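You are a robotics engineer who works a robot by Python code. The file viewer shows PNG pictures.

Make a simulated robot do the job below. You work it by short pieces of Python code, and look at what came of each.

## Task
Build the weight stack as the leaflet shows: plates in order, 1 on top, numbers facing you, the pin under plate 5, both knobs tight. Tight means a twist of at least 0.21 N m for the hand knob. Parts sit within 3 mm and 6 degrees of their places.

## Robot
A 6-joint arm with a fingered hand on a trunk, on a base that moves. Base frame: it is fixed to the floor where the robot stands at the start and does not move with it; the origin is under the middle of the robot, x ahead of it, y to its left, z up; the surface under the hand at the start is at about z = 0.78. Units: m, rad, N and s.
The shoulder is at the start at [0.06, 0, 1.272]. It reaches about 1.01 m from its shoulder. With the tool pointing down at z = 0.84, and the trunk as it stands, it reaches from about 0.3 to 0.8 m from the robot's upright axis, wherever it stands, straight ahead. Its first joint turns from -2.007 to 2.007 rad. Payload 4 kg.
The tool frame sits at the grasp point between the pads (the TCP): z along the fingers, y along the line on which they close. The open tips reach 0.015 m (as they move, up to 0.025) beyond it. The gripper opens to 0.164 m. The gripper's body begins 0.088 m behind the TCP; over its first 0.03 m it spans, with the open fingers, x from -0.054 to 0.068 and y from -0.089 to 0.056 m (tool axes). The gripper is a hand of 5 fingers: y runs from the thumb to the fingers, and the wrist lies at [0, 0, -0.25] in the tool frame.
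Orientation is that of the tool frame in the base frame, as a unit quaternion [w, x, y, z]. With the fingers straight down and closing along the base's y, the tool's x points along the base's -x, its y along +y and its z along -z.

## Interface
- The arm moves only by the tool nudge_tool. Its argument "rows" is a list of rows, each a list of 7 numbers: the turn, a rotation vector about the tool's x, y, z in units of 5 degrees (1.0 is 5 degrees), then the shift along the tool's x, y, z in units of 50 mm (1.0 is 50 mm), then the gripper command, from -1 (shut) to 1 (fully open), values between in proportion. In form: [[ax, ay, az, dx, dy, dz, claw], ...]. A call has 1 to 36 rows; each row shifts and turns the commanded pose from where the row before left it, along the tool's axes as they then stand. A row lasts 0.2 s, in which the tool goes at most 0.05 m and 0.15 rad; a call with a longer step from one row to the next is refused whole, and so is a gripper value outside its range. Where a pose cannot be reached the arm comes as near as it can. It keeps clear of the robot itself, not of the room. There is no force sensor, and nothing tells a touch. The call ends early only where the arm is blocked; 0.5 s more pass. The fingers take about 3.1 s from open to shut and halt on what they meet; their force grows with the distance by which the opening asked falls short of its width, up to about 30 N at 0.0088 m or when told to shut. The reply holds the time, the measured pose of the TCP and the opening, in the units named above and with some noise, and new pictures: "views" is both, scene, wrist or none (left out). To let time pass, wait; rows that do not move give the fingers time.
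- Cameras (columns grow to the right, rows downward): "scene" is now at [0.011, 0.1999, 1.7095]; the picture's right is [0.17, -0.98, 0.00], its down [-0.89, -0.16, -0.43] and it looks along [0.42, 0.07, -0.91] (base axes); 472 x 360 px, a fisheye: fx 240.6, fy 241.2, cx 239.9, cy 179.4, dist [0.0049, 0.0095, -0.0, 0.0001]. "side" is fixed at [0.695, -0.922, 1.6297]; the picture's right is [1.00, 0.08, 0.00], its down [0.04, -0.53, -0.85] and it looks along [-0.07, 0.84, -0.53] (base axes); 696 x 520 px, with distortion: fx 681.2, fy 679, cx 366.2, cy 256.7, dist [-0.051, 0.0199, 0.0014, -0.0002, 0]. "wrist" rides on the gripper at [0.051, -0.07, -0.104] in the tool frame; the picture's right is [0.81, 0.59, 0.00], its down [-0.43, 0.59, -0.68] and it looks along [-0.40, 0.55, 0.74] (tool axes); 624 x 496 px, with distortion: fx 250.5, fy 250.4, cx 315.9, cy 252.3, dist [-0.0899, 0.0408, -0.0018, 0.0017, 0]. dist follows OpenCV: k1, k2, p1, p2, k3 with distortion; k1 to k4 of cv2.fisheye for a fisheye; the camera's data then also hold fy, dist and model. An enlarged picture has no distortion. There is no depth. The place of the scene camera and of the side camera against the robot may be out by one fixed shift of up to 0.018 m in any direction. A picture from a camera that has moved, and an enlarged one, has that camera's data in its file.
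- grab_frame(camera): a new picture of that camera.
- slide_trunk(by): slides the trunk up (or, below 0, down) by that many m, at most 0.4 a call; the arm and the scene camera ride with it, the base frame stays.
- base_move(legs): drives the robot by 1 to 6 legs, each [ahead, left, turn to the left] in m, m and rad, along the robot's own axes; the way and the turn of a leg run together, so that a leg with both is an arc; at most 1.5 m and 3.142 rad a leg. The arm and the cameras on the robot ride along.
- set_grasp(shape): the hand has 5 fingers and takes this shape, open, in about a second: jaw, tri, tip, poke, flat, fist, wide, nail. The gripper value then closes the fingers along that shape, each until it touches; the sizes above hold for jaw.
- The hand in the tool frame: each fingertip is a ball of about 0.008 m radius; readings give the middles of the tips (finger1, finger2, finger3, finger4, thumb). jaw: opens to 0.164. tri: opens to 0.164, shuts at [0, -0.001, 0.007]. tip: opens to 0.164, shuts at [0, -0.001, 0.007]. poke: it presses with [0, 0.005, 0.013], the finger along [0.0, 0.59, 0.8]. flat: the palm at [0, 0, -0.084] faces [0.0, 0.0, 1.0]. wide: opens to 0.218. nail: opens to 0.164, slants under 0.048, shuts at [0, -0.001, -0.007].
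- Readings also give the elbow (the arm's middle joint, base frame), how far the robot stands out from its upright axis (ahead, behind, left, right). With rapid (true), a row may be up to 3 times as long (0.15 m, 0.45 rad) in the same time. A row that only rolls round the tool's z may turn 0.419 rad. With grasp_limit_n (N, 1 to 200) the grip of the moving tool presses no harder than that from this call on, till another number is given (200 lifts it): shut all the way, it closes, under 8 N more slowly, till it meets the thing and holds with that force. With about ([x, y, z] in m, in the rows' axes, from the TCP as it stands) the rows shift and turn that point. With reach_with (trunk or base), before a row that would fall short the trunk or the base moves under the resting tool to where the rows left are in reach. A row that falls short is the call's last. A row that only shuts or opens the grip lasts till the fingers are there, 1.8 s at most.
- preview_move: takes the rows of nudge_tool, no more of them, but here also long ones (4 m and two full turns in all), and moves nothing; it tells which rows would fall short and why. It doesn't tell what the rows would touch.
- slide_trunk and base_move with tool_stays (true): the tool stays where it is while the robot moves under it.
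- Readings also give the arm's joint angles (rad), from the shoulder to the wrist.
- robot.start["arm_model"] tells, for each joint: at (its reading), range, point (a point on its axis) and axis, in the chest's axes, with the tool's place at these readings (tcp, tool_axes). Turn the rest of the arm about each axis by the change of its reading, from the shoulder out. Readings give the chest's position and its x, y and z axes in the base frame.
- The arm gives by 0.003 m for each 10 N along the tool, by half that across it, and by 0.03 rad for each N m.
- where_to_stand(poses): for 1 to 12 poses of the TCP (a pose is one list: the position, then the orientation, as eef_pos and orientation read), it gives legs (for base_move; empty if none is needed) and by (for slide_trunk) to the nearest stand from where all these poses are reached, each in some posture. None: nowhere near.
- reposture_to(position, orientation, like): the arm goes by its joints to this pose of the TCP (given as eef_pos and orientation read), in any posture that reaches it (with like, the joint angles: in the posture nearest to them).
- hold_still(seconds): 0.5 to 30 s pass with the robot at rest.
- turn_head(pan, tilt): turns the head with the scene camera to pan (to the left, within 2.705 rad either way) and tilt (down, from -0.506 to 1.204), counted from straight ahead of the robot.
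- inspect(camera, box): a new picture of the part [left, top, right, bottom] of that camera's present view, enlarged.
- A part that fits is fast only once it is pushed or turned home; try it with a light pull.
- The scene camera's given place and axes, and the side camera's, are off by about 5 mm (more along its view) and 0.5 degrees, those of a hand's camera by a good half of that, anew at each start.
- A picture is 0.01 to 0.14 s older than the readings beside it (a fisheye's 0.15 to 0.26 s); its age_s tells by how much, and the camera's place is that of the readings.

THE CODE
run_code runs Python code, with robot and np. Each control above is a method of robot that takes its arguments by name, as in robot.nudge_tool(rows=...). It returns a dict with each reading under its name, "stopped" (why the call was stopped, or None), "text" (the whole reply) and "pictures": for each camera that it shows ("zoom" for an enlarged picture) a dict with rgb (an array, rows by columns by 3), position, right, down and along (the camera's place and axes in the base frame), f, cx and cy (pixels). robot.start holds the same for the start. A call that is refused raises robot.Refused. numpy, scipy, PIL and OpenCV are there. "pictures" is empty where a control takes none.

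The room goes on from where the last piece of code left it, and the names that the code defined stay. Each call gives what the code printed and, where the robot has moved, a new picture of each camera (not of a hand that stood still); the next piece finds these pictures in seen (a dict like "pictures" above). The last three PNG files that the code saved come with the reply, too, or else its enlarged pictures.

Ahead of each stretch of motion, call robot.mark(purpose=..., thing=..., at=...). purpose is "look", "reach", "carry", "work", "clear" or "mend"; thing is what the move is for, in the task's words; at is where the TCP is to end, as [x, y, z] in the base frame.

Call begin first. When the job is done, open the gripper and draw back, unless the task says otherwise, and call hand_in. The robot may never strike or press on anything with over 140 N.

Request:
begin()

```text
The code runs in /workdir/runs/start0.
time: 0.0
eef_pos: [0.4992, 0.1467, 1.154]
orientation: [-0.001, 0.0, 1.0, -0.001]
gripper_width: 0.1639
shape: jaw
fingertips: [[0.0844, -0.0278, 0.0076], [0.053, 0.0725, 0.0072], [-0.0533, 0.0732, 0.0073], [-0.085, -0.0281, 0.0075], [-0.0005, -0.0902, 0.0068]]
joint angles: [-0.319, 0.206, 0.0, 1.991, 0.0, 0.944, -1.251]
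elbow: [0.1622, 0.0313, 1.6102]
trunk travel left (down, up): [-0.8, 0.19]
robot x, y, heading: [-0.0021, -0.0008, -0.001]
stands out: [0.595, 0.308, 0.308, 0.308]
chest position: [0.0017, 0.002, 1.2711]
chest axes: [[1.0, 0.0, -0.0011], [0.0, 1.0, -0.0013], [0.0011, 0.0013, 1.0]]
head pan, tilt: [0.175, 1.131]
at 0 s; pictures: scene, wrist, side
```

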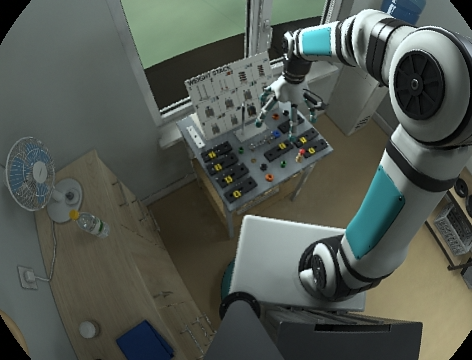

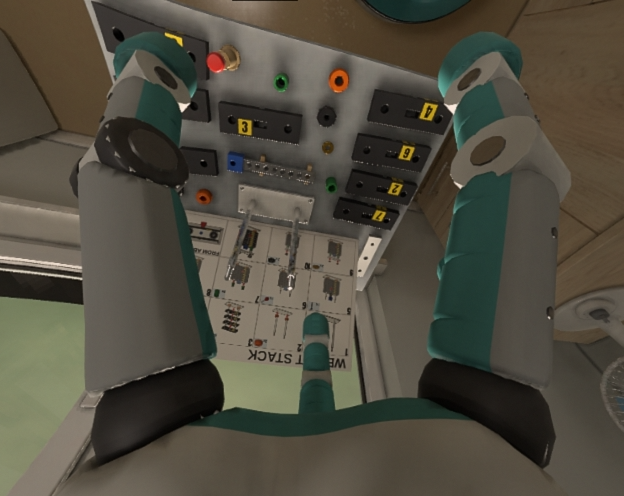

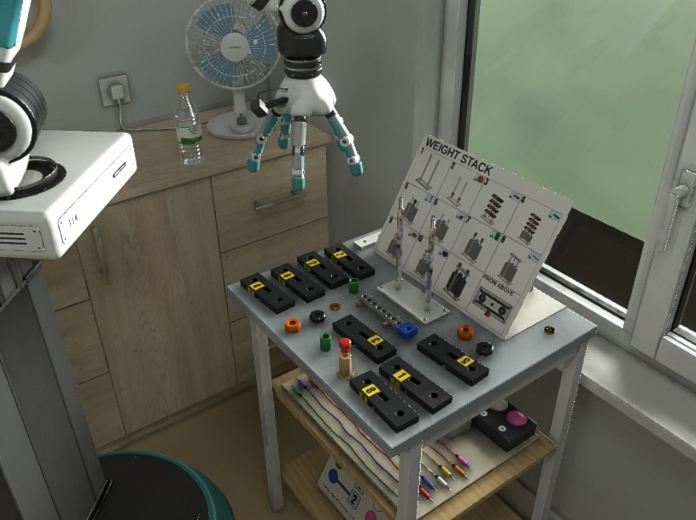

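```python
import json
print({k:(v if k not in('pictures','text') else None) for k,v in robot.start.items()})
for k,p in robot.start['pictures'].items():
    print(k,{a:b for a,b in p.items() if a!='rgb'})
r=robot.inspect(camera='side',box=[365,125,585,345])
print(r['text'])
print({a:(b if a!='rgb' else b.shape) for a,b in r['pictures']['zoom'].items()})
r=robot.inspect(camera='scene',box=[175,45,285,145])
r=robot.inspect(camera='wrist',box=[180,200,380,380])
```

```text
{'stopped': None, 'text': None, 'time': 0.0, 'eef_pos': [0.4992, 0.1467, 1.154], 'orientation': [-0.001, 0.0, 1.0, -0.001], 'gripper_width': 0.1639, 'shape': 'jaw', 'fingertips': [[0.0844, -0.0278, 0.0076], [0.053, 0.0725, 0.0072], [-0.0533, 0.0732, 0.0073], [-0.085, -0.0281, 0.0075], [-0.0005, -0.0902, 0.0068]], 'joint angles': [-0.319, 0.206, 0.0, 1.991, 0.0, 0.944, -1.251], 'elbow': [0.1622, 0.0313, 1.6102], 'trunk travel left (down, up)': [-0.8, 0.19], 'robot x, y, heading': [-0.0021, -0.0008, -0.001], 'stands out': [0.595, 0.308, 0.308, 0.308], 'chest position': [0.0017, 0.002, 1.2711], 'chest axes': [[1.0, 0.0, -0.0011], [0.0, 1.0, -0.0013], [0.0011, 0.0013, 1.0]], 'head pan, tilt': [0.175, 1.131], 'pictures': None, 'arm_model': {'at': [-0.31957, 0.20543, 0.0, 1.99142, 0.0, 0.94457, -1.25105], 'range': [[-1.95477, 1.95477], [-0.31416, 2.70526], [0.0, 0.0], [0.03491, 2.56563], [-2.86234, 2.86234], [-1.41372, 1.41372], [-3.00197, 3.00197]], 'point': [[0.0588, -0.0016, -0.0996], [0.0586, -0.0017, 0.0004], [0.079, 0.005, 0.104], [0.1628, 0.0325, 0.3379], [0.2841, 0.0726, 0.2939], [0.4957, 0.1428, 0.1332], [0.4958, 0.1429, 0.0632]], 'axis': [[0.0011, 0.0013, -1.0], [-0.3141, 0.9494, 0.0009], [0.0, 0.0, 0.0], [-0.3141, 0.9494, 0.0009], [0.77, 0.2553, -0.5847], [-0.3141, 0.9494, 0.001], [0.0012, 0.0014, -1.0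]], 'slides': [False, False, False, False, False, False, False], 'tcp': [0.496, 0.1431, -0.1168], 'tool_axes': [[-1.0, 0.0002, -0.0012], [0.0002, 1.0, 0.0014], [0.0012, 0.0014, -1.0]]}}
scene {'position': array([0.011 , 0.1999, 1.7095]), 'right': array([ 0.1735, -0.9848,  0.0011]), 'down': array([-0.8912, -0.1575, -0.4254]), 'along': array([ 0.4191,  0.0728, -0.905 ]), 'f': 240.6, 'cx': 239.9, 'cy': 179.4, 'fy': 241.2, 'dist': array([ 0.0049,  0.0095, -0.    ,  0.0001]), 'model': 'fisheye', 'age_s': 0.222}
wrist {'position': array([0.447 , 0.0758, 1.2565]), 'right': array([-8.098e-01,  5.867e-01, -2.000e-04]), 'down': array([0.432 , 0.5965, 0.6764]), 'along': array([ 0.397 ,  0.5477, -0.7365]), 'f': 250.5, 'cx': 315.9, 'cy': 252.3, 'fy': 250.4, 'dist': array([-0.0899,  0.0408, -0.0018,  0.0017,  0.    ]), 'model': 'radial', 'age_s': 0.027}
side {'position': array([ 0.695 , -0.922 ,  1.6297]), 'right': array([0.9966, 0.0823, 0.    ]), 'down': array([ 0.0437, -0.5283, -0.8479]), 'along': array([-0.0698,  0.845 , -0.5301]), 'f': 681.2, 'cx': 366.2, 'cy': 256.7, 'fy': 679.0, 'dist': array([-0.051 ,  0.0199,  0.0014, -0.0002,  0.    ]), 'model': 'radial', 'age_s': 0.034}
2.33 times; it has an f, cx and cy of its own
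{'position': array([ 0.695 , -0.922 ,  1.6297]), 'right': array([0.9966, 0.0823, 0.    ]), 'down': array([ 0.0437, -0.5283, -0.8479]), 'along': array([-0.0698,  0.845 , -0.5301]), 'f': 1585.3, 'cx': 92.6, 'cy': 310.1, 'age_s': 0.034, 'rgb': (517, 696, 3)}
at 0 s; pictures: 002_zoom.png, 003_zoom.png, 004_zoom.png
```

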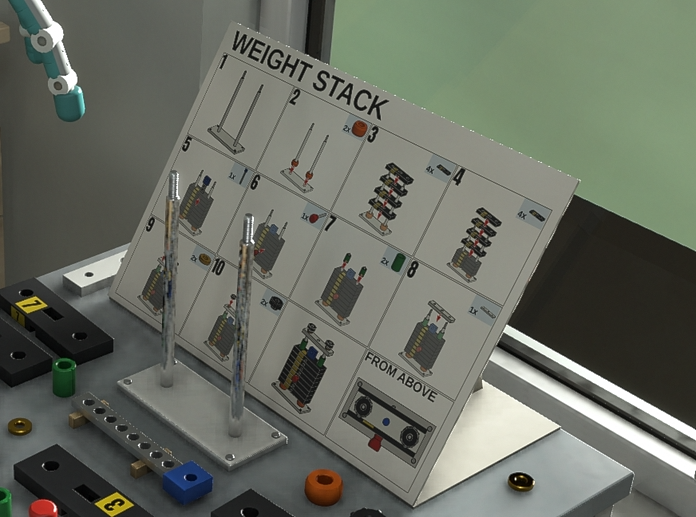

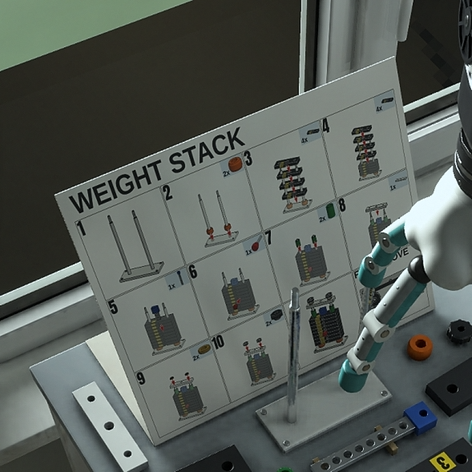

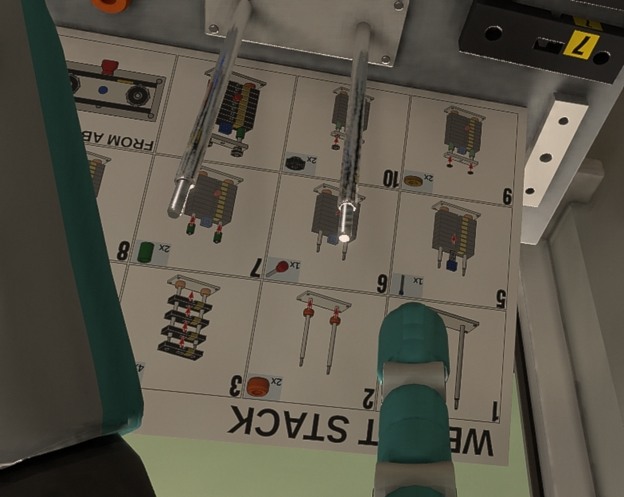

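```python
from PIL import Image
import cv2
def z(cam,box,name=None,rot=False):
    r=robot.inspect(camera=cam,box=box)
    p=r['pictures']['zoom']
    if name:
        im=Image.fromarray(p['rgb'])
        if rot: im=im.rotate(180)
        im.save(name)
    return p
a=z('side',[400,145,516,232],'a.png')
a=z('side',[470,165,586,252],'b.png')
a=z('side',[430,225,546,340],'c.png')
```

```text
at 0 s; pictures: a.png, b.png, c.png
```

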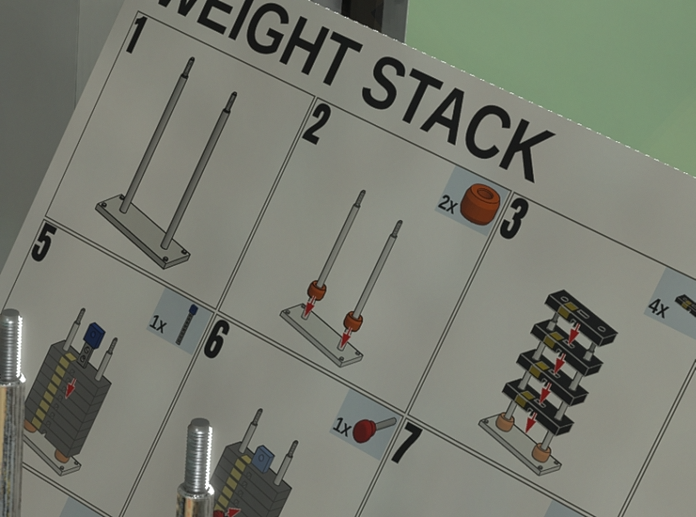

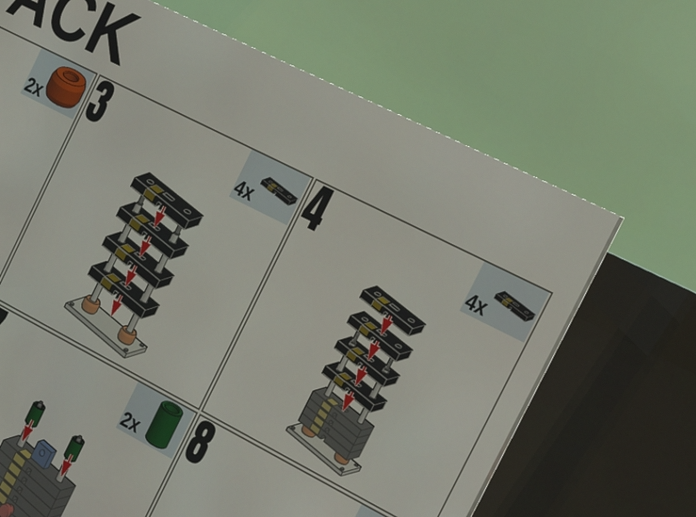

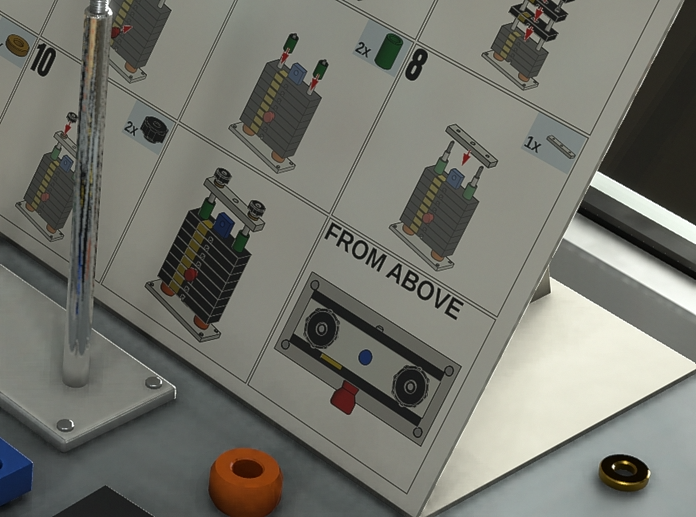

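```python
a=z('wrist',[262,215,366,298],'a.png',True)
a=z('wrist',[185,205,289,288],'b.png',True)
a=z('wrist',[200,275,304,358],'c.png',True)
```

```text
at 0 s; pictures: a.png, b.png, c.png
```

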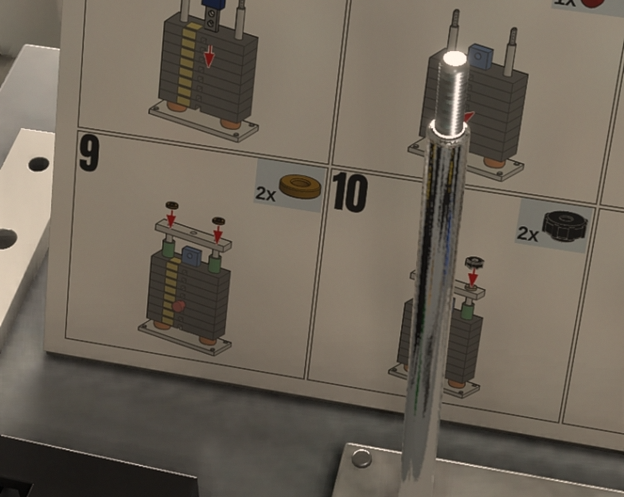

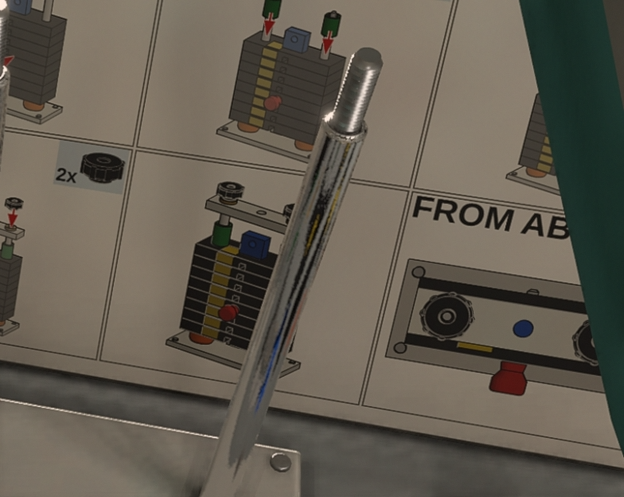

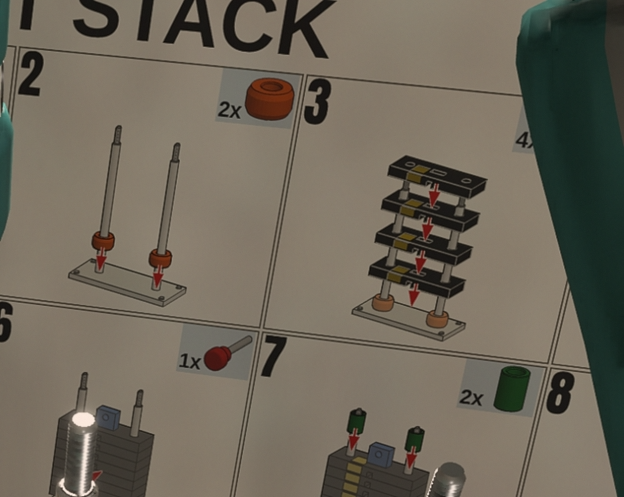

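```python
a=z('side',[225,230,385,350],'a.png')
a=z('side',[310,300,500,440],'b.png')
a=z('side',[340,250,470,350],'c.png')
```

```text
at 0 s; pictures: a.png, b.png, c.png
```

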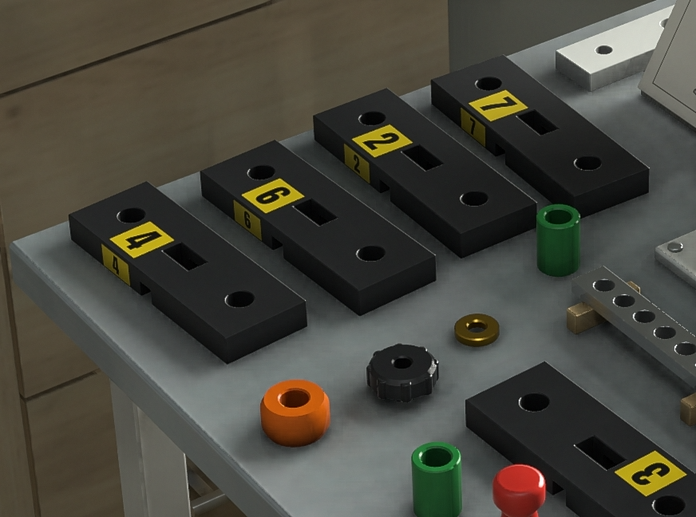

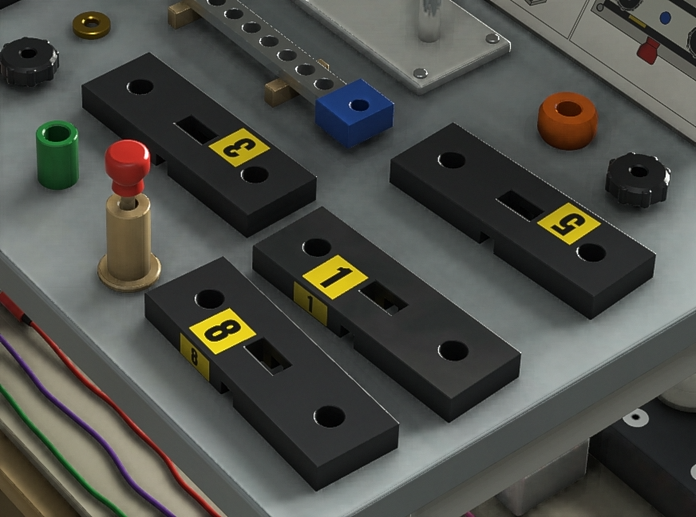

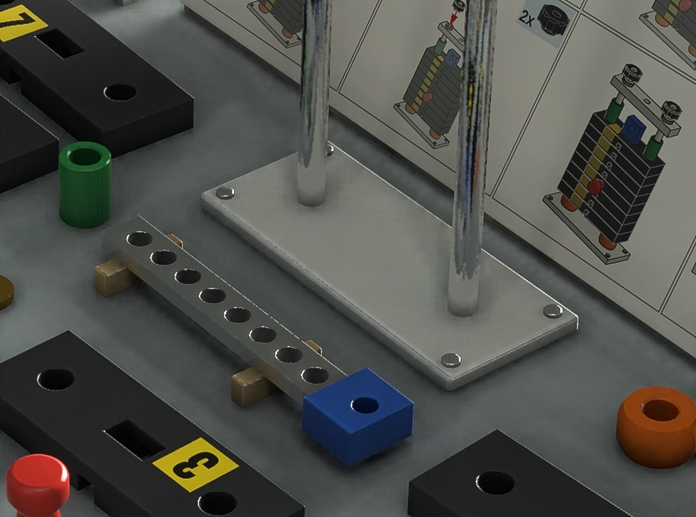

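```python
import pickle, time
from scipy.spatial.transform import Rotation as Rot
from scipy.optimize import least_squares
def camR(p): return np.stack([p['right'],p['down'],p['along']],1)
def proj(p,X):
    X=np.atleast_2d(X); Y=(X-p['position'])@camR(p)
    x=Y[:,0]/Y[:,2]; y=Y[:,1]/Y[:,2]
    fy=p.get('fy',p['f']); m=p.get('model')
    if m=='fisheye':
        r=np.hypot(x,y); t=np.arctan2(np.hypot(Y[:,0],Y[:,1]),Y[:,2]); k=p['dist']
        td=t*(1+k[0]*t**2+k[1]*t**4+k[2]*t**6+k[3]*t**8); n=np.hypot(Y[:,0],Y[:,1])+1e-12
        x=Y[:,0]/n*td; y=Y[:,1]/n*td
    elif m=='radial':
        k1,k2,p1,p2,k3=p['dist']; r2=x*x+y*y; s=1+k1*r2+k2*r2**2+k3*r2**3
        x,y=x*s+2*p1*x*y+p2*(r2+2*x*x), y*s+p1*(r2+2*y*y)+2*p2*x*y
    return np.stack([p['f']*x+p['cx'],fy*y+p['cy']],1)
def ray(p,uv):
    uv=np.atleast_2d(np.array(uv,float)); fy=p.get('fy',p['f']); m=p.get('model')
    K=np.array([[p['f'],0,p['cx']],[0,fy,p['cy']],[0,0,1]])
    if m=='fisheye': n=cv2.fisheye.undistortPoints(uv[:,None],K,np.array(p['dist']))[:,0]
    elif m=='radial': n=cv2.undistortPointsIter(uv[:,None],K,np.array(p['dist']),None,None,(3,50,1e-9))[:,0]
    else: n=(uv-[p['cx'],p['cy']])/p['f']
    d=np.c_[n,np.ones(len(n))]@camR(p).T
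    return d/np.linalg.norm(d,axis=1)[:,None]
def onz(p,uv,zz):
    d=ray(p,uv); t=(zz-p['position'][2])/d[:,2]
    return p['position']+d*t[:,None]
def tri(obs):
    A=np.zeros((3,3));b=np.zeros(3)
    for p,uv in obs:
        d=ray(p,uv)[0]; M=np.eye(3)-np.outer(d,d); A+=M; b+=M@p['position']
    X=np.linalg.solve(A,b)
    return X,[float(np.linalg.norm(np.cross(X-p['position'],ray(p,uv)[0]))) for p,uv in obs]
def tiles(cam,box,w,h,ov=0.15):
    out=[]
    nx=int(np.ceil((box[2]-box[0]-w*ov)/(w*(1-ov)))); ny=int(np.ceil((box[3]-box[1]-h*ov)/(h*(1-ov))))
    for y in np.linspace(box[1],box[3]-h,max(ny,1)):
        for x in np.linspace(box[0],box[2]-w,max(nx,1)):
            out.append(robot.inspect(camera=cam,box=[int(x),int(y),int(x+w),int(y+h)])['pictures']['zoom'])
    return out
T0={}
T0['side']=tiles('side',[220,185,605,450],116,86)
T0['scene']=tiles('scene',[170,90,340,220],78,60)
T0['wrist']=tiles('wrist',[85,0,470,310],104,82)
for k in T0: print(k,len(T0[k]),[ (p['f'],p['cx'],p['cy'],p['rgb'].shape,p['along']) for p in T0[k][:2]])
def ortho(ps,org,ex,ey,W,H,res):
    u,v=np.meshgrid(np.arange(W),np.arange(H))
    X=np.array(org)+(u.reshape(-1,1)*res)*np.array(ex)+(v.reshape(-1,1)*res)*np.array(ey)
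    out=np.zeros((H,W,3),np.uint8); best=np.zeros((H,W))
    for p in ps:
        uv=proj(p,X).reshape(H,W,2).astype(np.float32); h,w=p['rgb'].shape[:2]
        m=np.minimum(np.minimum(uv[...,0],w-1-uv[...,0]),np.minimum(uv[...,1],h-1-uv[...,1]))
        m[(((X-p['position'])@p['along'])<=0).reshape(H,W)]=-1
        im=cv2.remap(p['rgb'],uv[...,0],uv[...,1],cv2.INTER_LINEAR)
        s=m>best; out[s]=im[s]; best[s]=m[s]
    return out
for k in T0:
    im=ortho(T0[k],[1.05,0.6,0.80],[0,-1,0],[-1,0,0],1000,900,0.0008)
    Image.fromarray(im).save(k+'_o.png')
```

```text
side 16 [(4070.1, 876.1, 431.6, (517, 696, 3), array([-0.0698,  0.845 , -0.5301])), (4078.2, 343.0, 431.4, (517, 696, 3), array([-0.0698,  0.845 , -0.5301]))]
scene 9 [(1353.4, 424.4, 589.6, (472, 472, 3), array([ 0.4191,  0.0728, -0.905 ])), (1370.1, 143.1, 590.7, (472, 472, 3), array([ 0.4191,  0.0728, -0.905 ]))]
wrist 25 [(1429.8, 1384.1, 1506.8, (497, 624, 3), array([ 0.397 ,  0.5477, -0.7365])), (1417.8, 959.1, 1494.1, (497, 624, 3), array([ 0.397 ,  0.5477, -0.7365]))]
at 0 s; pictures: side_o.png, scene_o.png, wrist_o.png
```

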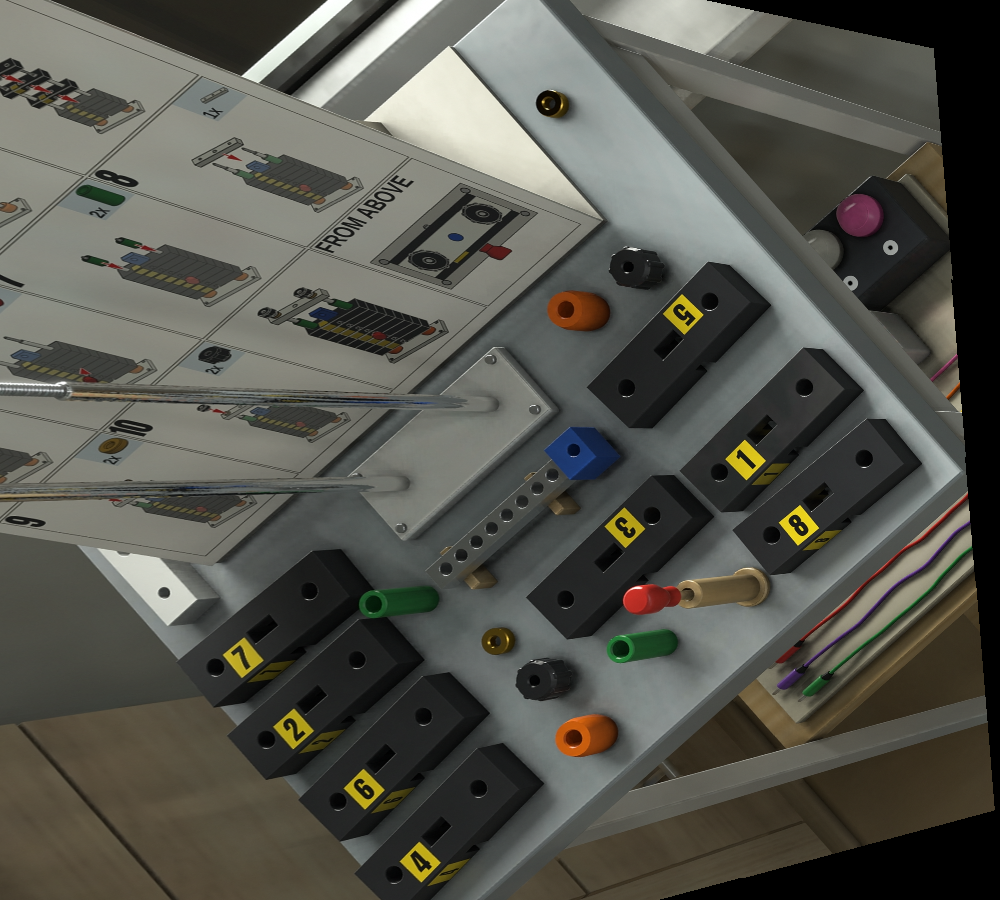

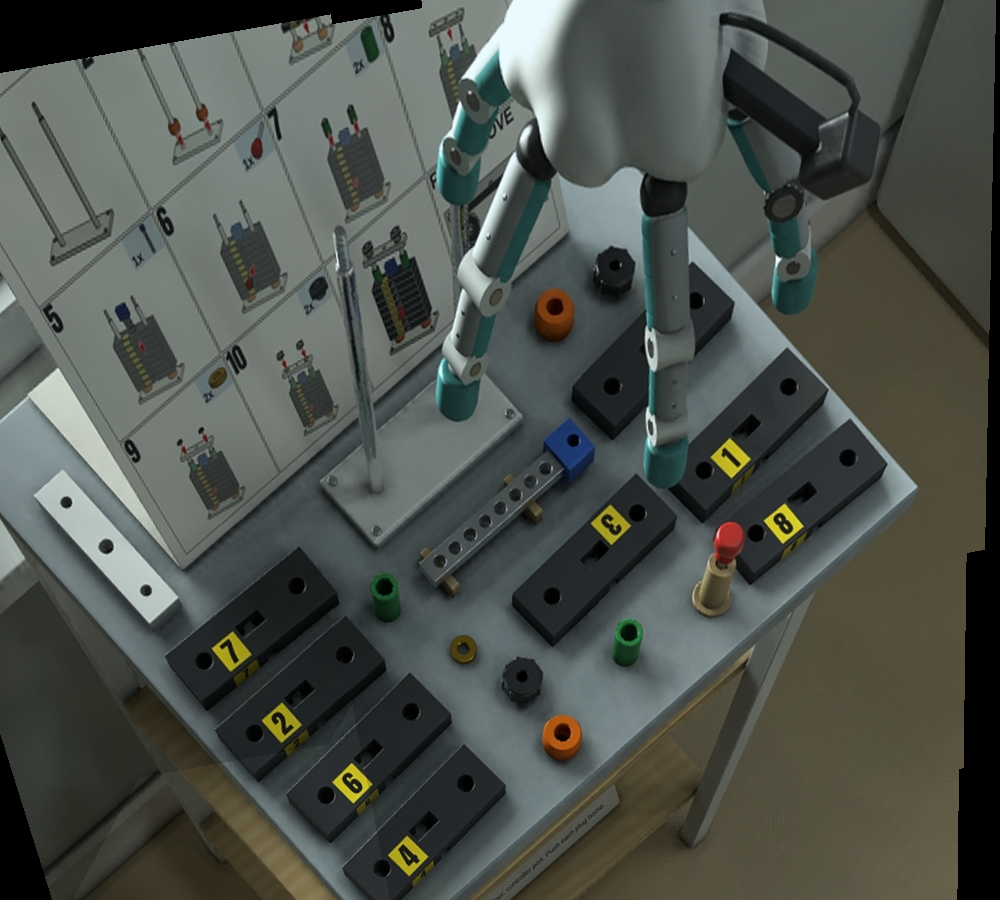

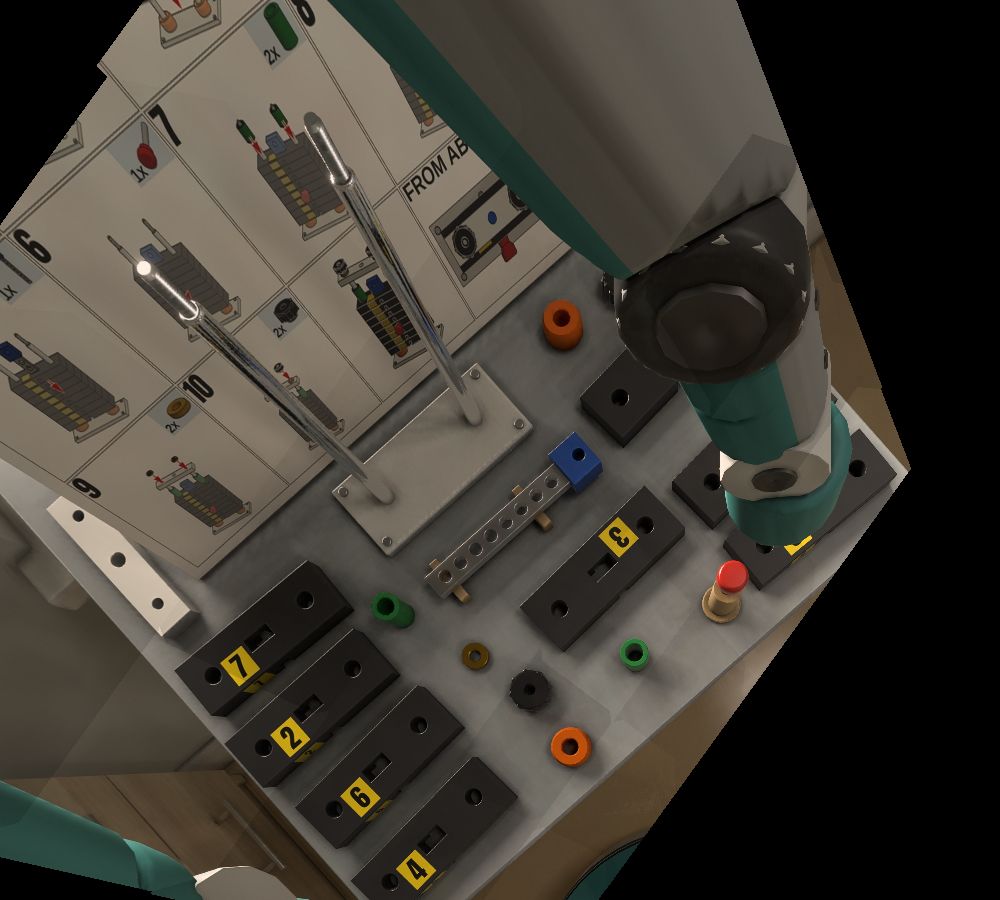

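```python
for k in T0:
    P=np.array([p['position'] for p in T0[k]]); A=np.array([p['along'] for p in T0[k]])
    print(k,P.mean(0),P.std(0),A.std(0))
r=robot.grab_frame(camera='wrist'); print(r.keys(), r['text'])
def o2w(u,v): return np.array([1.05-v*0.0008,0.6-u*0.0008,0.80])
C0={k:T0[k][0] for k in T0}
def tri_o(d):
    obs=[(C0[k],proj(C0[k],o2w(*uv))[0]) for k,uv in d.items()]
    X,e=tri(obs); return np.round(X,4),np.round(e,4)
pts={'7L':dict(side=(215,667),scene=(204,661),wrist=(213,676)),
'7R':dict(side=(309,591),scene=(297,586),wrist=(305,600)),
'4R':dict(side=(479,788),scene=(465,783),wrist=(474,797)),
'3L':dict(side=(565,599),scene=(552,596),wrist=(560,608)),
'3R':dict(side=(652,515),scene=(637,513),wrist=(645,525)),
'8R':dict(side=(864,458),scene=(848,457),wrist=(857,468)),
'5L':dict(side=(626,388),scene=(612,386),wrist=(620,397)),
'or1':dict(side=(574,738),scene=(563,733),wrist=(570,747)),
'or2':dict(side=(566,310),scene=(555,307),wrist=(562,319)),
'wash':dict(side=(497,641),scene=(463,648),wrist=(475,656)),
'scrFL':dict(side=(402,527),scene=(376,531),wrist=(387,541)),
'scrFR':dict(side=(535,409),scene=(510,413),wrist=(518,424)),
'pin':dict(side=(636,599),scene=(730,535),wrist=(733,574)),
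'gr1':dict(side=(621,648),scene=(629,631),wrist=(634,654)),
'gr2':dict(side=(373,603),scene=(384,585),wrist=(385,606)),
'rodL':dict(scene=(340,231),wrist=(144,268)),
}
for k,d in pts.items(): print(k,*tri_o(d))
S=robot.start['pictures']
print(tri([(S['side'],(401,199)),(S['wrist'],(290,288))]))
print(tri([(S['side'],(433,217)),(S['wrist'],(228,278))]))
help(robot.preview_move) if hasattr(robot.preview_move,'__doc__') else None
print([a for a in dir(robot) if not a.startswith('_')])
```

```text
side [ 0.695  -0.922   1.6297] [2.22044605e-16 2.22044605e-16 0.00000000e+00] [1.38777878e-17 2.22044605e-16 0.00000000e+00]
scene [0.011  0.1999 1.7095] [1.73472348e-18 0.00000000e+00 0.00000000e+00] [5.55111512e-17 1.38777878e-17 1.11022302e-16]
wrist [0.447  0.0758 1.2565] [2.77555756e-16 2.77555756e-17 6.66133815e-16] [1.66533454e-16 3.33066907e-16 2.22044605e-16]
dict_keys(['stopped', 'text', 'taken', 'pictures']) taken
7L [0.5152 0.4339 0.7984] [0.0018 0.0065 0.006 ]
7R [0.5763 0.3604 0.7969] [0.0015 0.0061 0.0055]
4R [0.4179 0.224  0.7981] [0.0027 0.0072 0.0062]
3L [0.5697 0.1553 0.7959] [0.0013 0.0059 0.0054]
3R [0.6374 0.0868 0.7943] [0.001  0.006  0.0054]
8R [ 0.6832 -0.0841  0.7944] [0.0011 0.0063 0.0058]
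5L [0.7404 0.1071 0.7942] [0.0007 0.0052 0.0045]
or1 [0.4581 0.1463 0.7987] [0.0025 0.0065 0.006 ]
or2 [0.8031 0.1537 0.7953] [0.0005 0.0047 0.0042]
wash [0.5336 0.2271 0.7842] [0.002  0.0067 0.0059]
scrFL [0.6272 0.2984 0.7875] [0.0011 0.0056 0.0051]
scrFR [0.7234 0.1904 0.787 ] [0.0008 0.0052 0.0046]
pin [0.5784 0.0241 0.8564] [0.0014 0.006  0.0059]
gr1 [0.5321 0.0947 0.8095] [0.0023 0.0073 0.0072]
gr2 [0.5685 0.2893 0.8103] [0.0017 0.0063 0.0059]
rodL [0.6601 0.2973 1.0125] [0.0041 0.0041]
(array([0.66392172, 0.30438532, 1.00128348]), [0.0002650240289714008, 0.00026502402897155415])
(array([0.72756542, 0.23011541, 1.00221362]), [0.0013024583070863154, 0.0013024583070862781])
Help on function call in module __main__:

call(**given)

['Refused', 'start']
at 0 s; pictures: none, as the robot has not moved
```

```python
th=np.radians(41.2); U=np.array([np.sin(th),-np.cos(th),0]); V=np.array([np.cos(th),np.sin(th),0]); Z=np.array([0,0,1.])
TB=np.stack([U,V,Z],1)
def w(u,v,zz): return u*U+v*V+zz*Z
def t(X): return np.array(X)@TB
def adj(p,d):
    q=dict(p); R=Rot.from_rotvec(d[3:6]).as_matrix()
    q['position']=p['position']+d[:3]
    for k in('right','down','along'): q[k]=R@p[k]
    return q
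names=[k for k in pts if k not in('rodL','pin')]
def res(x):
    cams={k:adj(C0[k],x[6*i:6*i+6]) for i,k in enumerate(['side','scene','wrist'])}
    r=[]
    for j,n in enumerate(names):
        X=x[18+3*j:21+3*j]
        for k,uv in pts[n].items():
            r+=list((proj(cams[k],X)[0]-proj(C0[k],o2w(*uv))[0])/C0[k]['f']*np.linalg.norm(X-C0[k]['position'])/0.0006)
    r+=list(x[0:3]/0.01)+list(x[3:6]/0.007)+list(x[6:9]/0.01)+list(x[9:12]/0.007)+list(x[12:15]/0.002)+list(x[15:18]/0.004)
    return np.array(r)
x0=np.r_[np.zeros(18),np.concatenate([tri_o(pts[n])[0] for n in names])]
s=least_squares(res,x0); print(s.cost,np.round(s.x[:18].reshape(3,6),4))
for j,n in enumerate(names): print(n,np.round(t(s.x[18+3*j:21+3*j]),4))
D0={k:s.x[6*i:6*i+6] for i,k in enumerate(['side','scene','wrist'])}
from PIL import ImageDraw
def oview(ps,u0,u1,v0,v1,zz,res,name=None,grid=0.02):
    W=int((u1-u0)/res);H=int((v1-v0)/res)
    im=Image.fromarray(ortho(ps,w(u0,v1,zz),U,-V,W,H,res)); d=ImageDraw.Draw(im)
    if grid:
        for u in np.arange(np.ceil(u0/grid)*grid,u1,grid):
            d.line([((u-u0)/res,0),((u-u0)/res,8)],fill='cyan'); d.text(((u-u0)/res+2,8),'%.2f'%u,fill='cyan')
        for v in np.arange(np.ceil(v0/grid)*grid,v1,grid):
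            d.line([(0,(v1-v)/res),(8,(v1-v)/res)],fill='cyan'); d.text((10,(v1-v)/res-5),'%.2f'%v,fill='cyan')
    if name: im.save(name)
    return im
for k in T0: oview([adj(p,D0[k]) for p in T0[k]],-0.06,0.59,0.38,0.93,0.797,0.0005,k+'_o.png')
```

```text
12.595481494202138 [[-0.0101  0.0072  0.0031 -0.003  -0.001  -0.0014]
 [-0.0153 -0.0034  0.0011 -0.0028 -0.0023  0.0022]
 [ 0.001  -0.0002 -0.0001  0.0026  0.0028  0.0005]]
7L [0.0099 0.6678 0.7989]
7R [0.1058 0.6646 0.7988]
4R [0.1037 0.4565 0.7987]
3L [0.2554 0.5246 0.799 ]
3R [0.3509 0.5301 0.7983]
8R [0.5085 0.4525 0.7986]
5L [0.4029 0.6201 0.7989]
or1 [0.1887 0.4354 0.8003]
or2 [0.409  0.6973 0.7999]
wash [0.1777 0.545  0.7865]
scrFL [0.1858 0.6614 0.7905]
scrFR [0.3296 0.662  0.7914]
gr1 [0.276  0.4566 0.8123]
gr2 [0.1541 0.6118 0.8126]
at 0 s; pictures: side_o.png, scene_o.png, wrist_o.png
```

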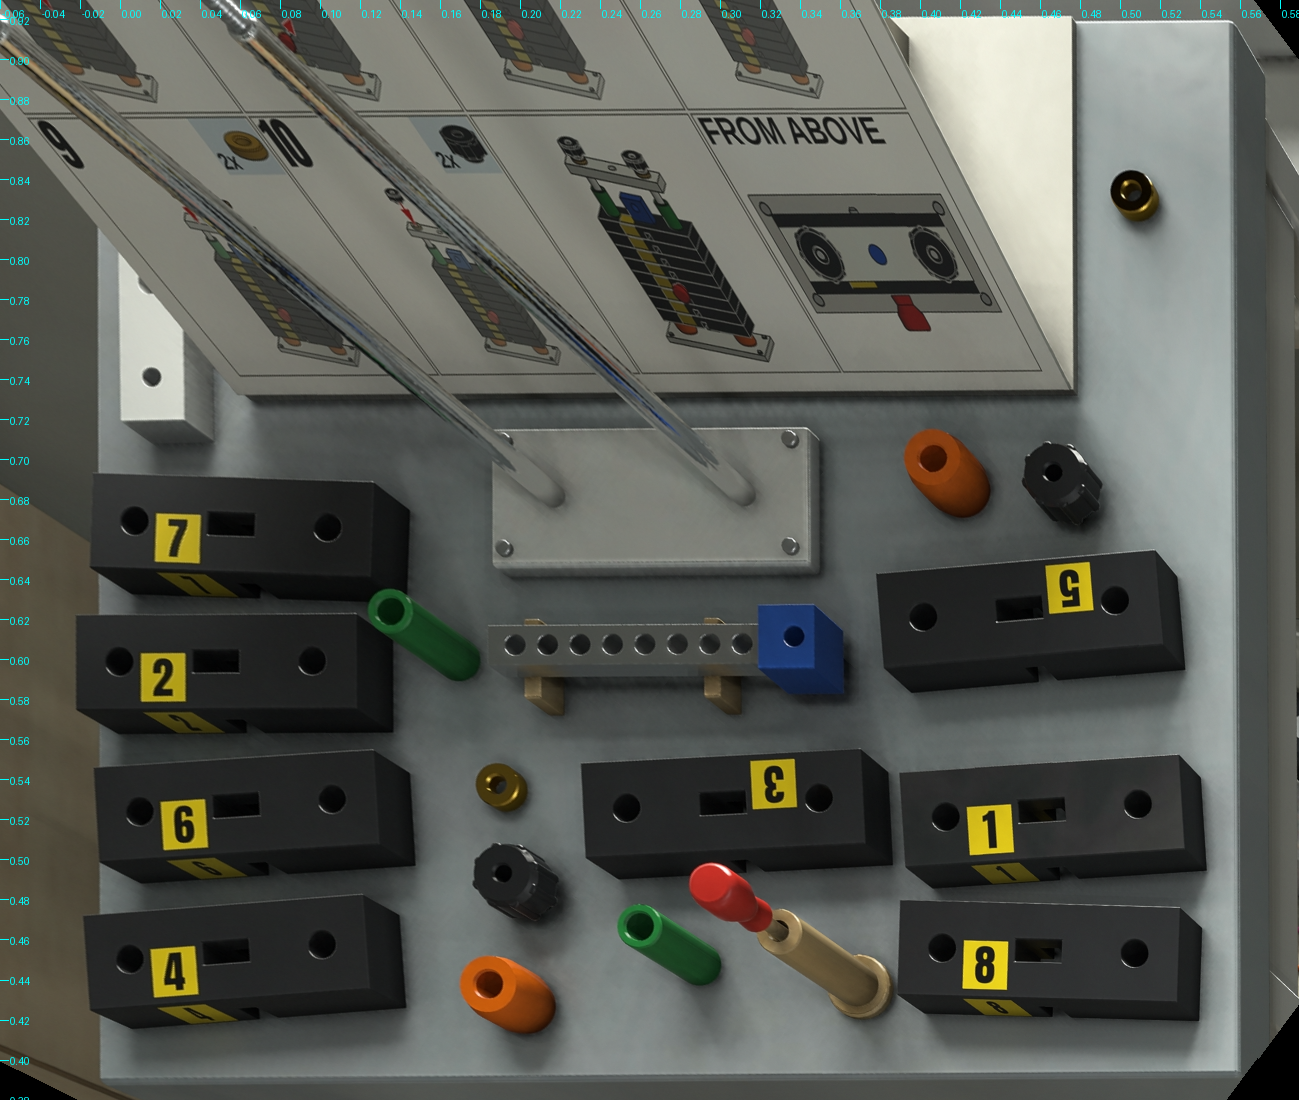

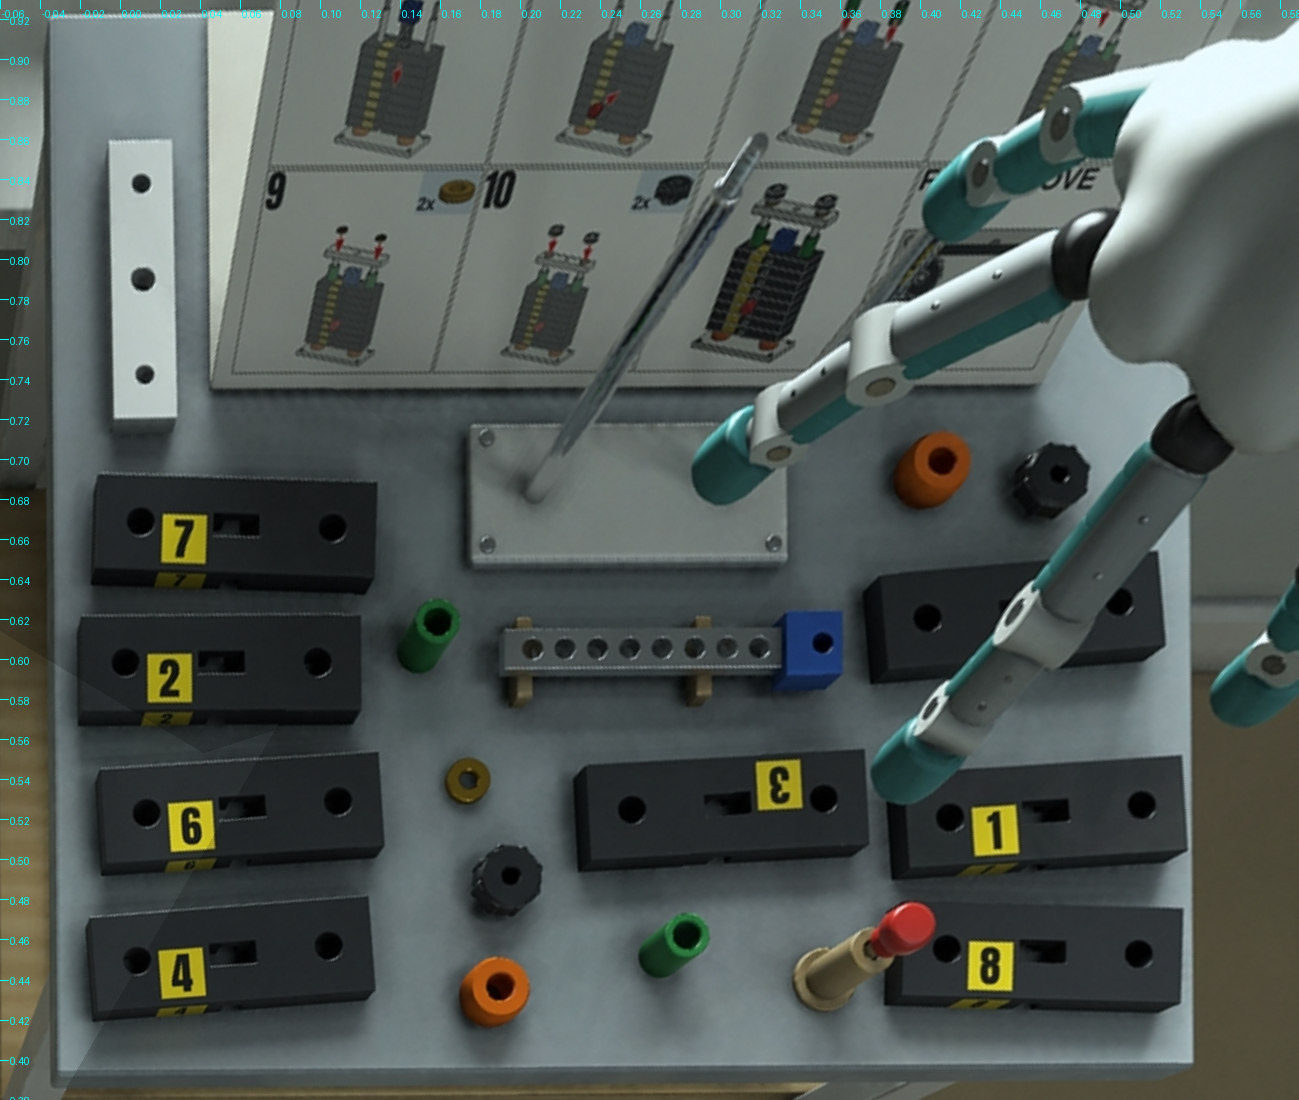

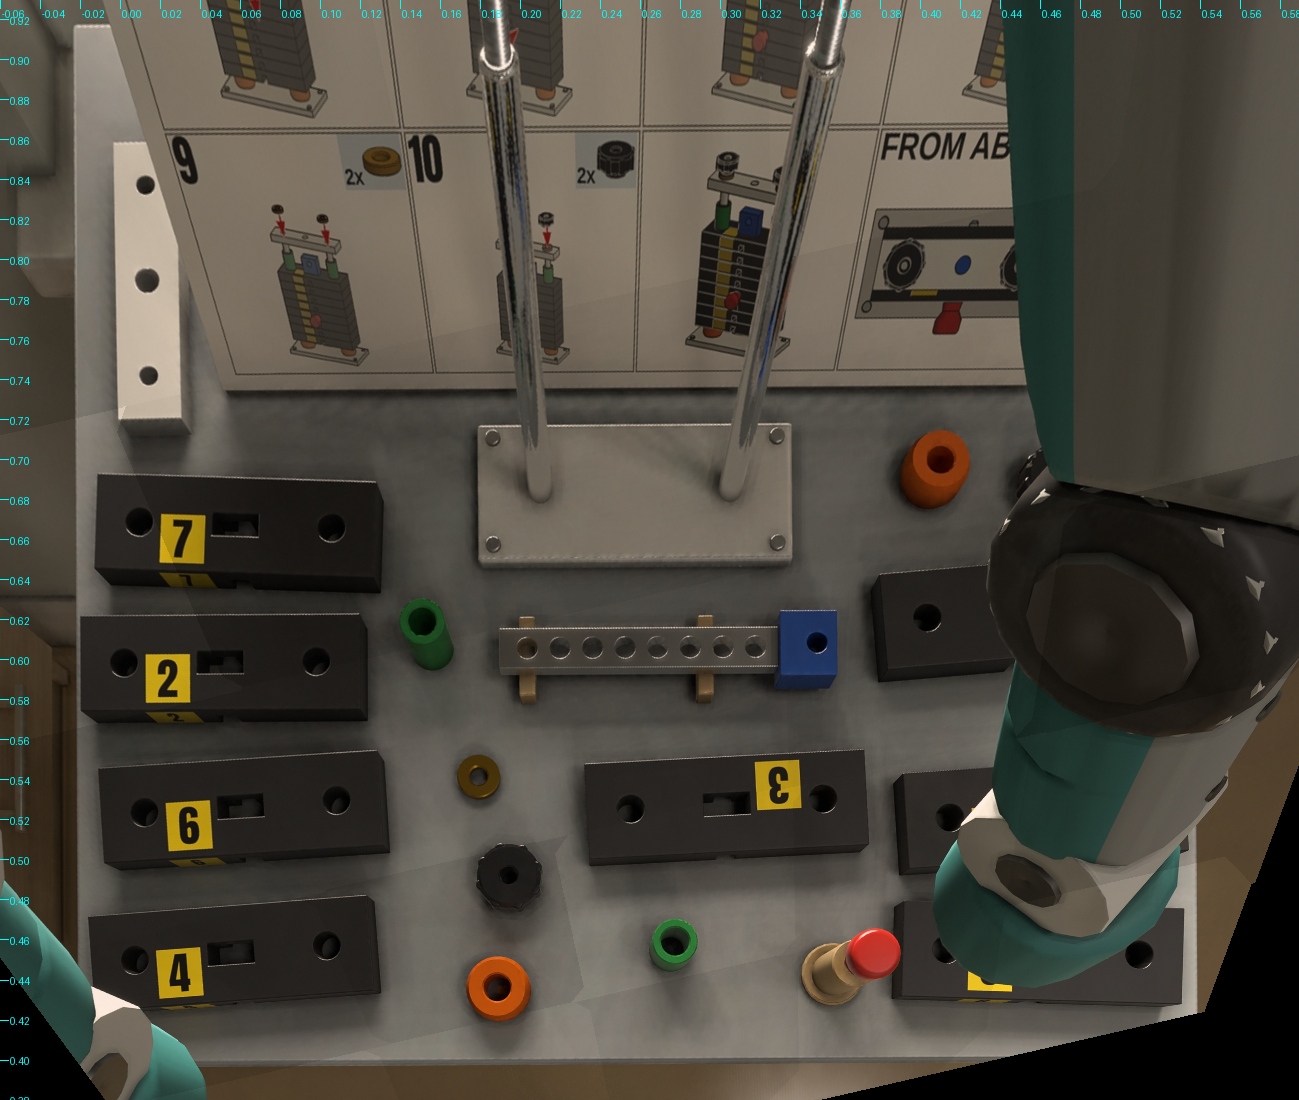

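```python
def q2R(q): return Rot.from_quat([q[1],q[2],q[3],q[0]]).as_matrix()
def R2q(R):
    q=Rot.from_matrix(R).as_quat(); return [q[3],q[0],q[1],q[2]]
LOG=[]
b=w(0.10,0.03,0); print(b)
robot.mark(purpose='reach',thing='orange bumper',at=[float(x) for x in w(0.189,0.436,0.80)])
r=robot.base_move(legs=[[float(b[0]),float(b[1]),0.0]],tool_stays=True)
LOG.append(r); print(r['text'])
```

```text
[ 0.08844139 -0.05548081  0.        ]
time: 2.8
eef_pos: [0.4967, 0.1474, 1.153]
orientation: [-0.001, 0.0, 1.0, -0.002]
gripper_width: 0.1639
shape: jaw
fingertips: [[0.0844, -0.0278, 0.0076], [0.053, 0.0725, 0.0072], [-0.0533, 0.0732, 0.0073], [-0.085, -0.0281, 0.0075], [-0.0005, -0.0902, 0.0068]]
joint angles: [-0.522, 0.059, 0.0, 2.175, -0.002, 0.909, -1.049]
elbow: [0.1986, -0.0279, 1.6208]
trunk travel left (down, up): [-0.8, 0.19]
robot x, y, heading: [0.0854, -0.0566, 0.002]
stands out: [0.506, 0.344, 0.319, 0.319]
chest position: [0.0864, -0.0535, 1.2712]
chest axes: [[1.0, 0.0016, -0.0005], [-0.0016, 1.0, -0.0016], [0.0005, 0.0016, 1.0]]
head pan, tilt: [0.175, 1.131]
at 3 s; pictures: scene, wrist, side
```

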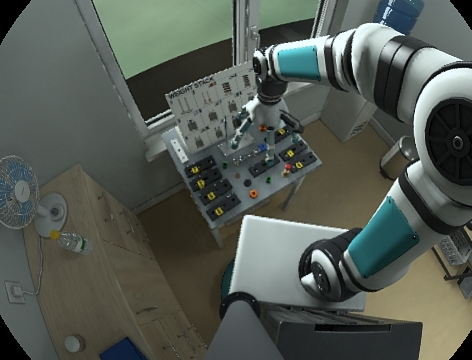

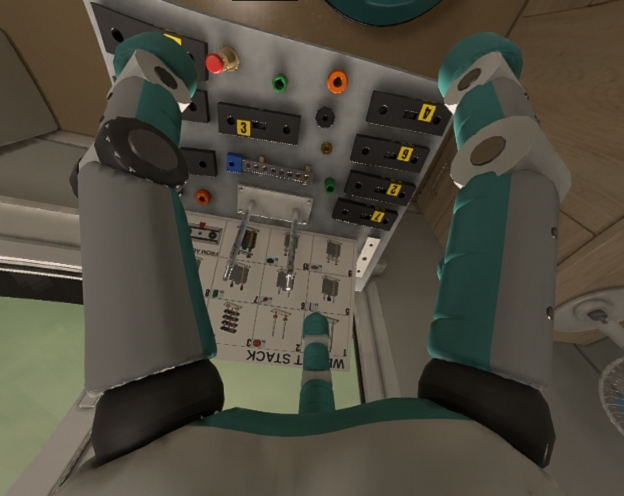

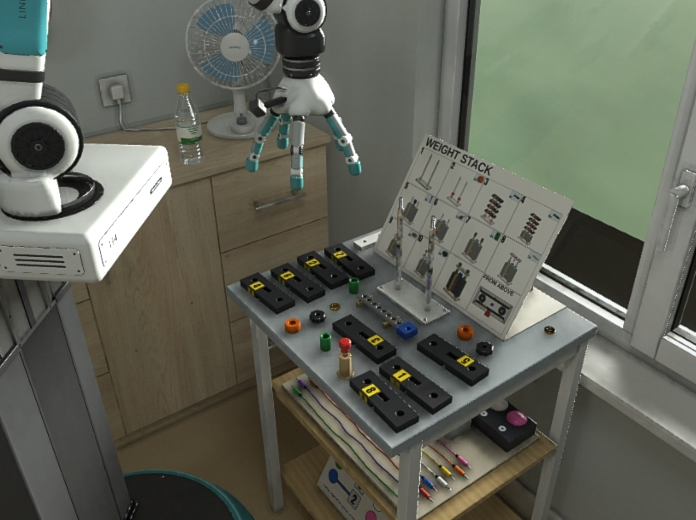

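```python
for p in (r['pictures'].get('wrist'),seen['wrist'],robot.start['pictures']['wrist']):
    if p: print(p['position'],p['right'],p['down'],p['along'],p['age_s'])
for i in range(5):
    time.sleep(0.3)
    p=robot.grab_frame(camera='wrist')['pictures']['wrist']; print(p['position'],p['right'],p['down'],p['along'],p['age_s'])
print(r['eef_pos'],r['orientation'])
T1={}
T1['scene']=tiles('scene',[165,85,330,225],78,60)
T1['wrist']=tiles('wrist',[85,0,470,310],104,82)
print(T1['scene'][0]['position'],T1['wrist'][0]['position'])
pv=robot.preview_move(rows=[[0,0,0,0,0,1,1]]); print(pv)
a=z('side',[235,50,385,200],'a.png')
a=z('scene',[215,85,315,185],'b.png')
```

```text
[0.4431 0.0776 1.2578] [-0.8098  0.5867 -0.0013] [0.4321 0.5979 0.6752] [ 0.3969  0.5463 -0.7377] 0.02
[0.447  0.0758 1.2565] [-8.098e-01  5.867e-01 -2.000e-04] [0.432  0.5965 0.6764] [ 0.397   0.5477 -0.7365] 0.027
[0.4431 0.0776 1.2578] [-0.8098  0.5867 -0.0013] [0.4321 0.5979 0.6752] [ 0.3969  0.5463 -0.7377] 0.02
[0.4431 0.0776 1.2578] [-0.8098  0.5867 -0.0013] [0.4321 0.5979 0.6752] [ 0.3969  0.5463 -0.7377] 0.02
[0.4431 0.0776 1.2578] [-0.8098  0.5867 -0.0013] [0.4321 0.5979 0.6752] [ 0.3969  0.5463 -0.7377] 0.02
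[0.4431 0.0776 1.2578] [-0.8098  0.5867 -0.0013] [0.4321 0.5979 0.6752] [ 0.3969  0.5463 -0.7377] 0.02
[0.4431 0.0776 1.2578] [-0.8098  0.5867 -0.0013] [0.4321 0.5979 0.6752] [ 0.3969  0.5463 -0.7377] 0.02
[0.4967, 0.1474, 1.153] [-0.001, 0.0, 1.0, -0.002]
[0.0965 0.1444 1.7094] [0.4431 0.0776 1.2578]
{'stopped': None, 'text': 'every row is in reach\nfingertips at the last pose, as now bent (base frame): [[0.41, 0.117, 1.097], [0.442, 0.218, 1.097], [0.548, 0.218, 1.097], [0.58, 0.117, 1.097], [0.495, 0.055, 1.097]]', 'every row is in reach': '', 'fingertips at the last pose, as now bent (base frame)': [[0.41, 0.117, 1.097], [0.442, 0.218, 1.097], [0.548, 0.218, 1.097], [0.58, 0.117, 1.097], [0.495, 0.055, 1.097]], 'pictures': {}}
at 3 s; pictures: scene, wrist, side, a.png, b.png
```

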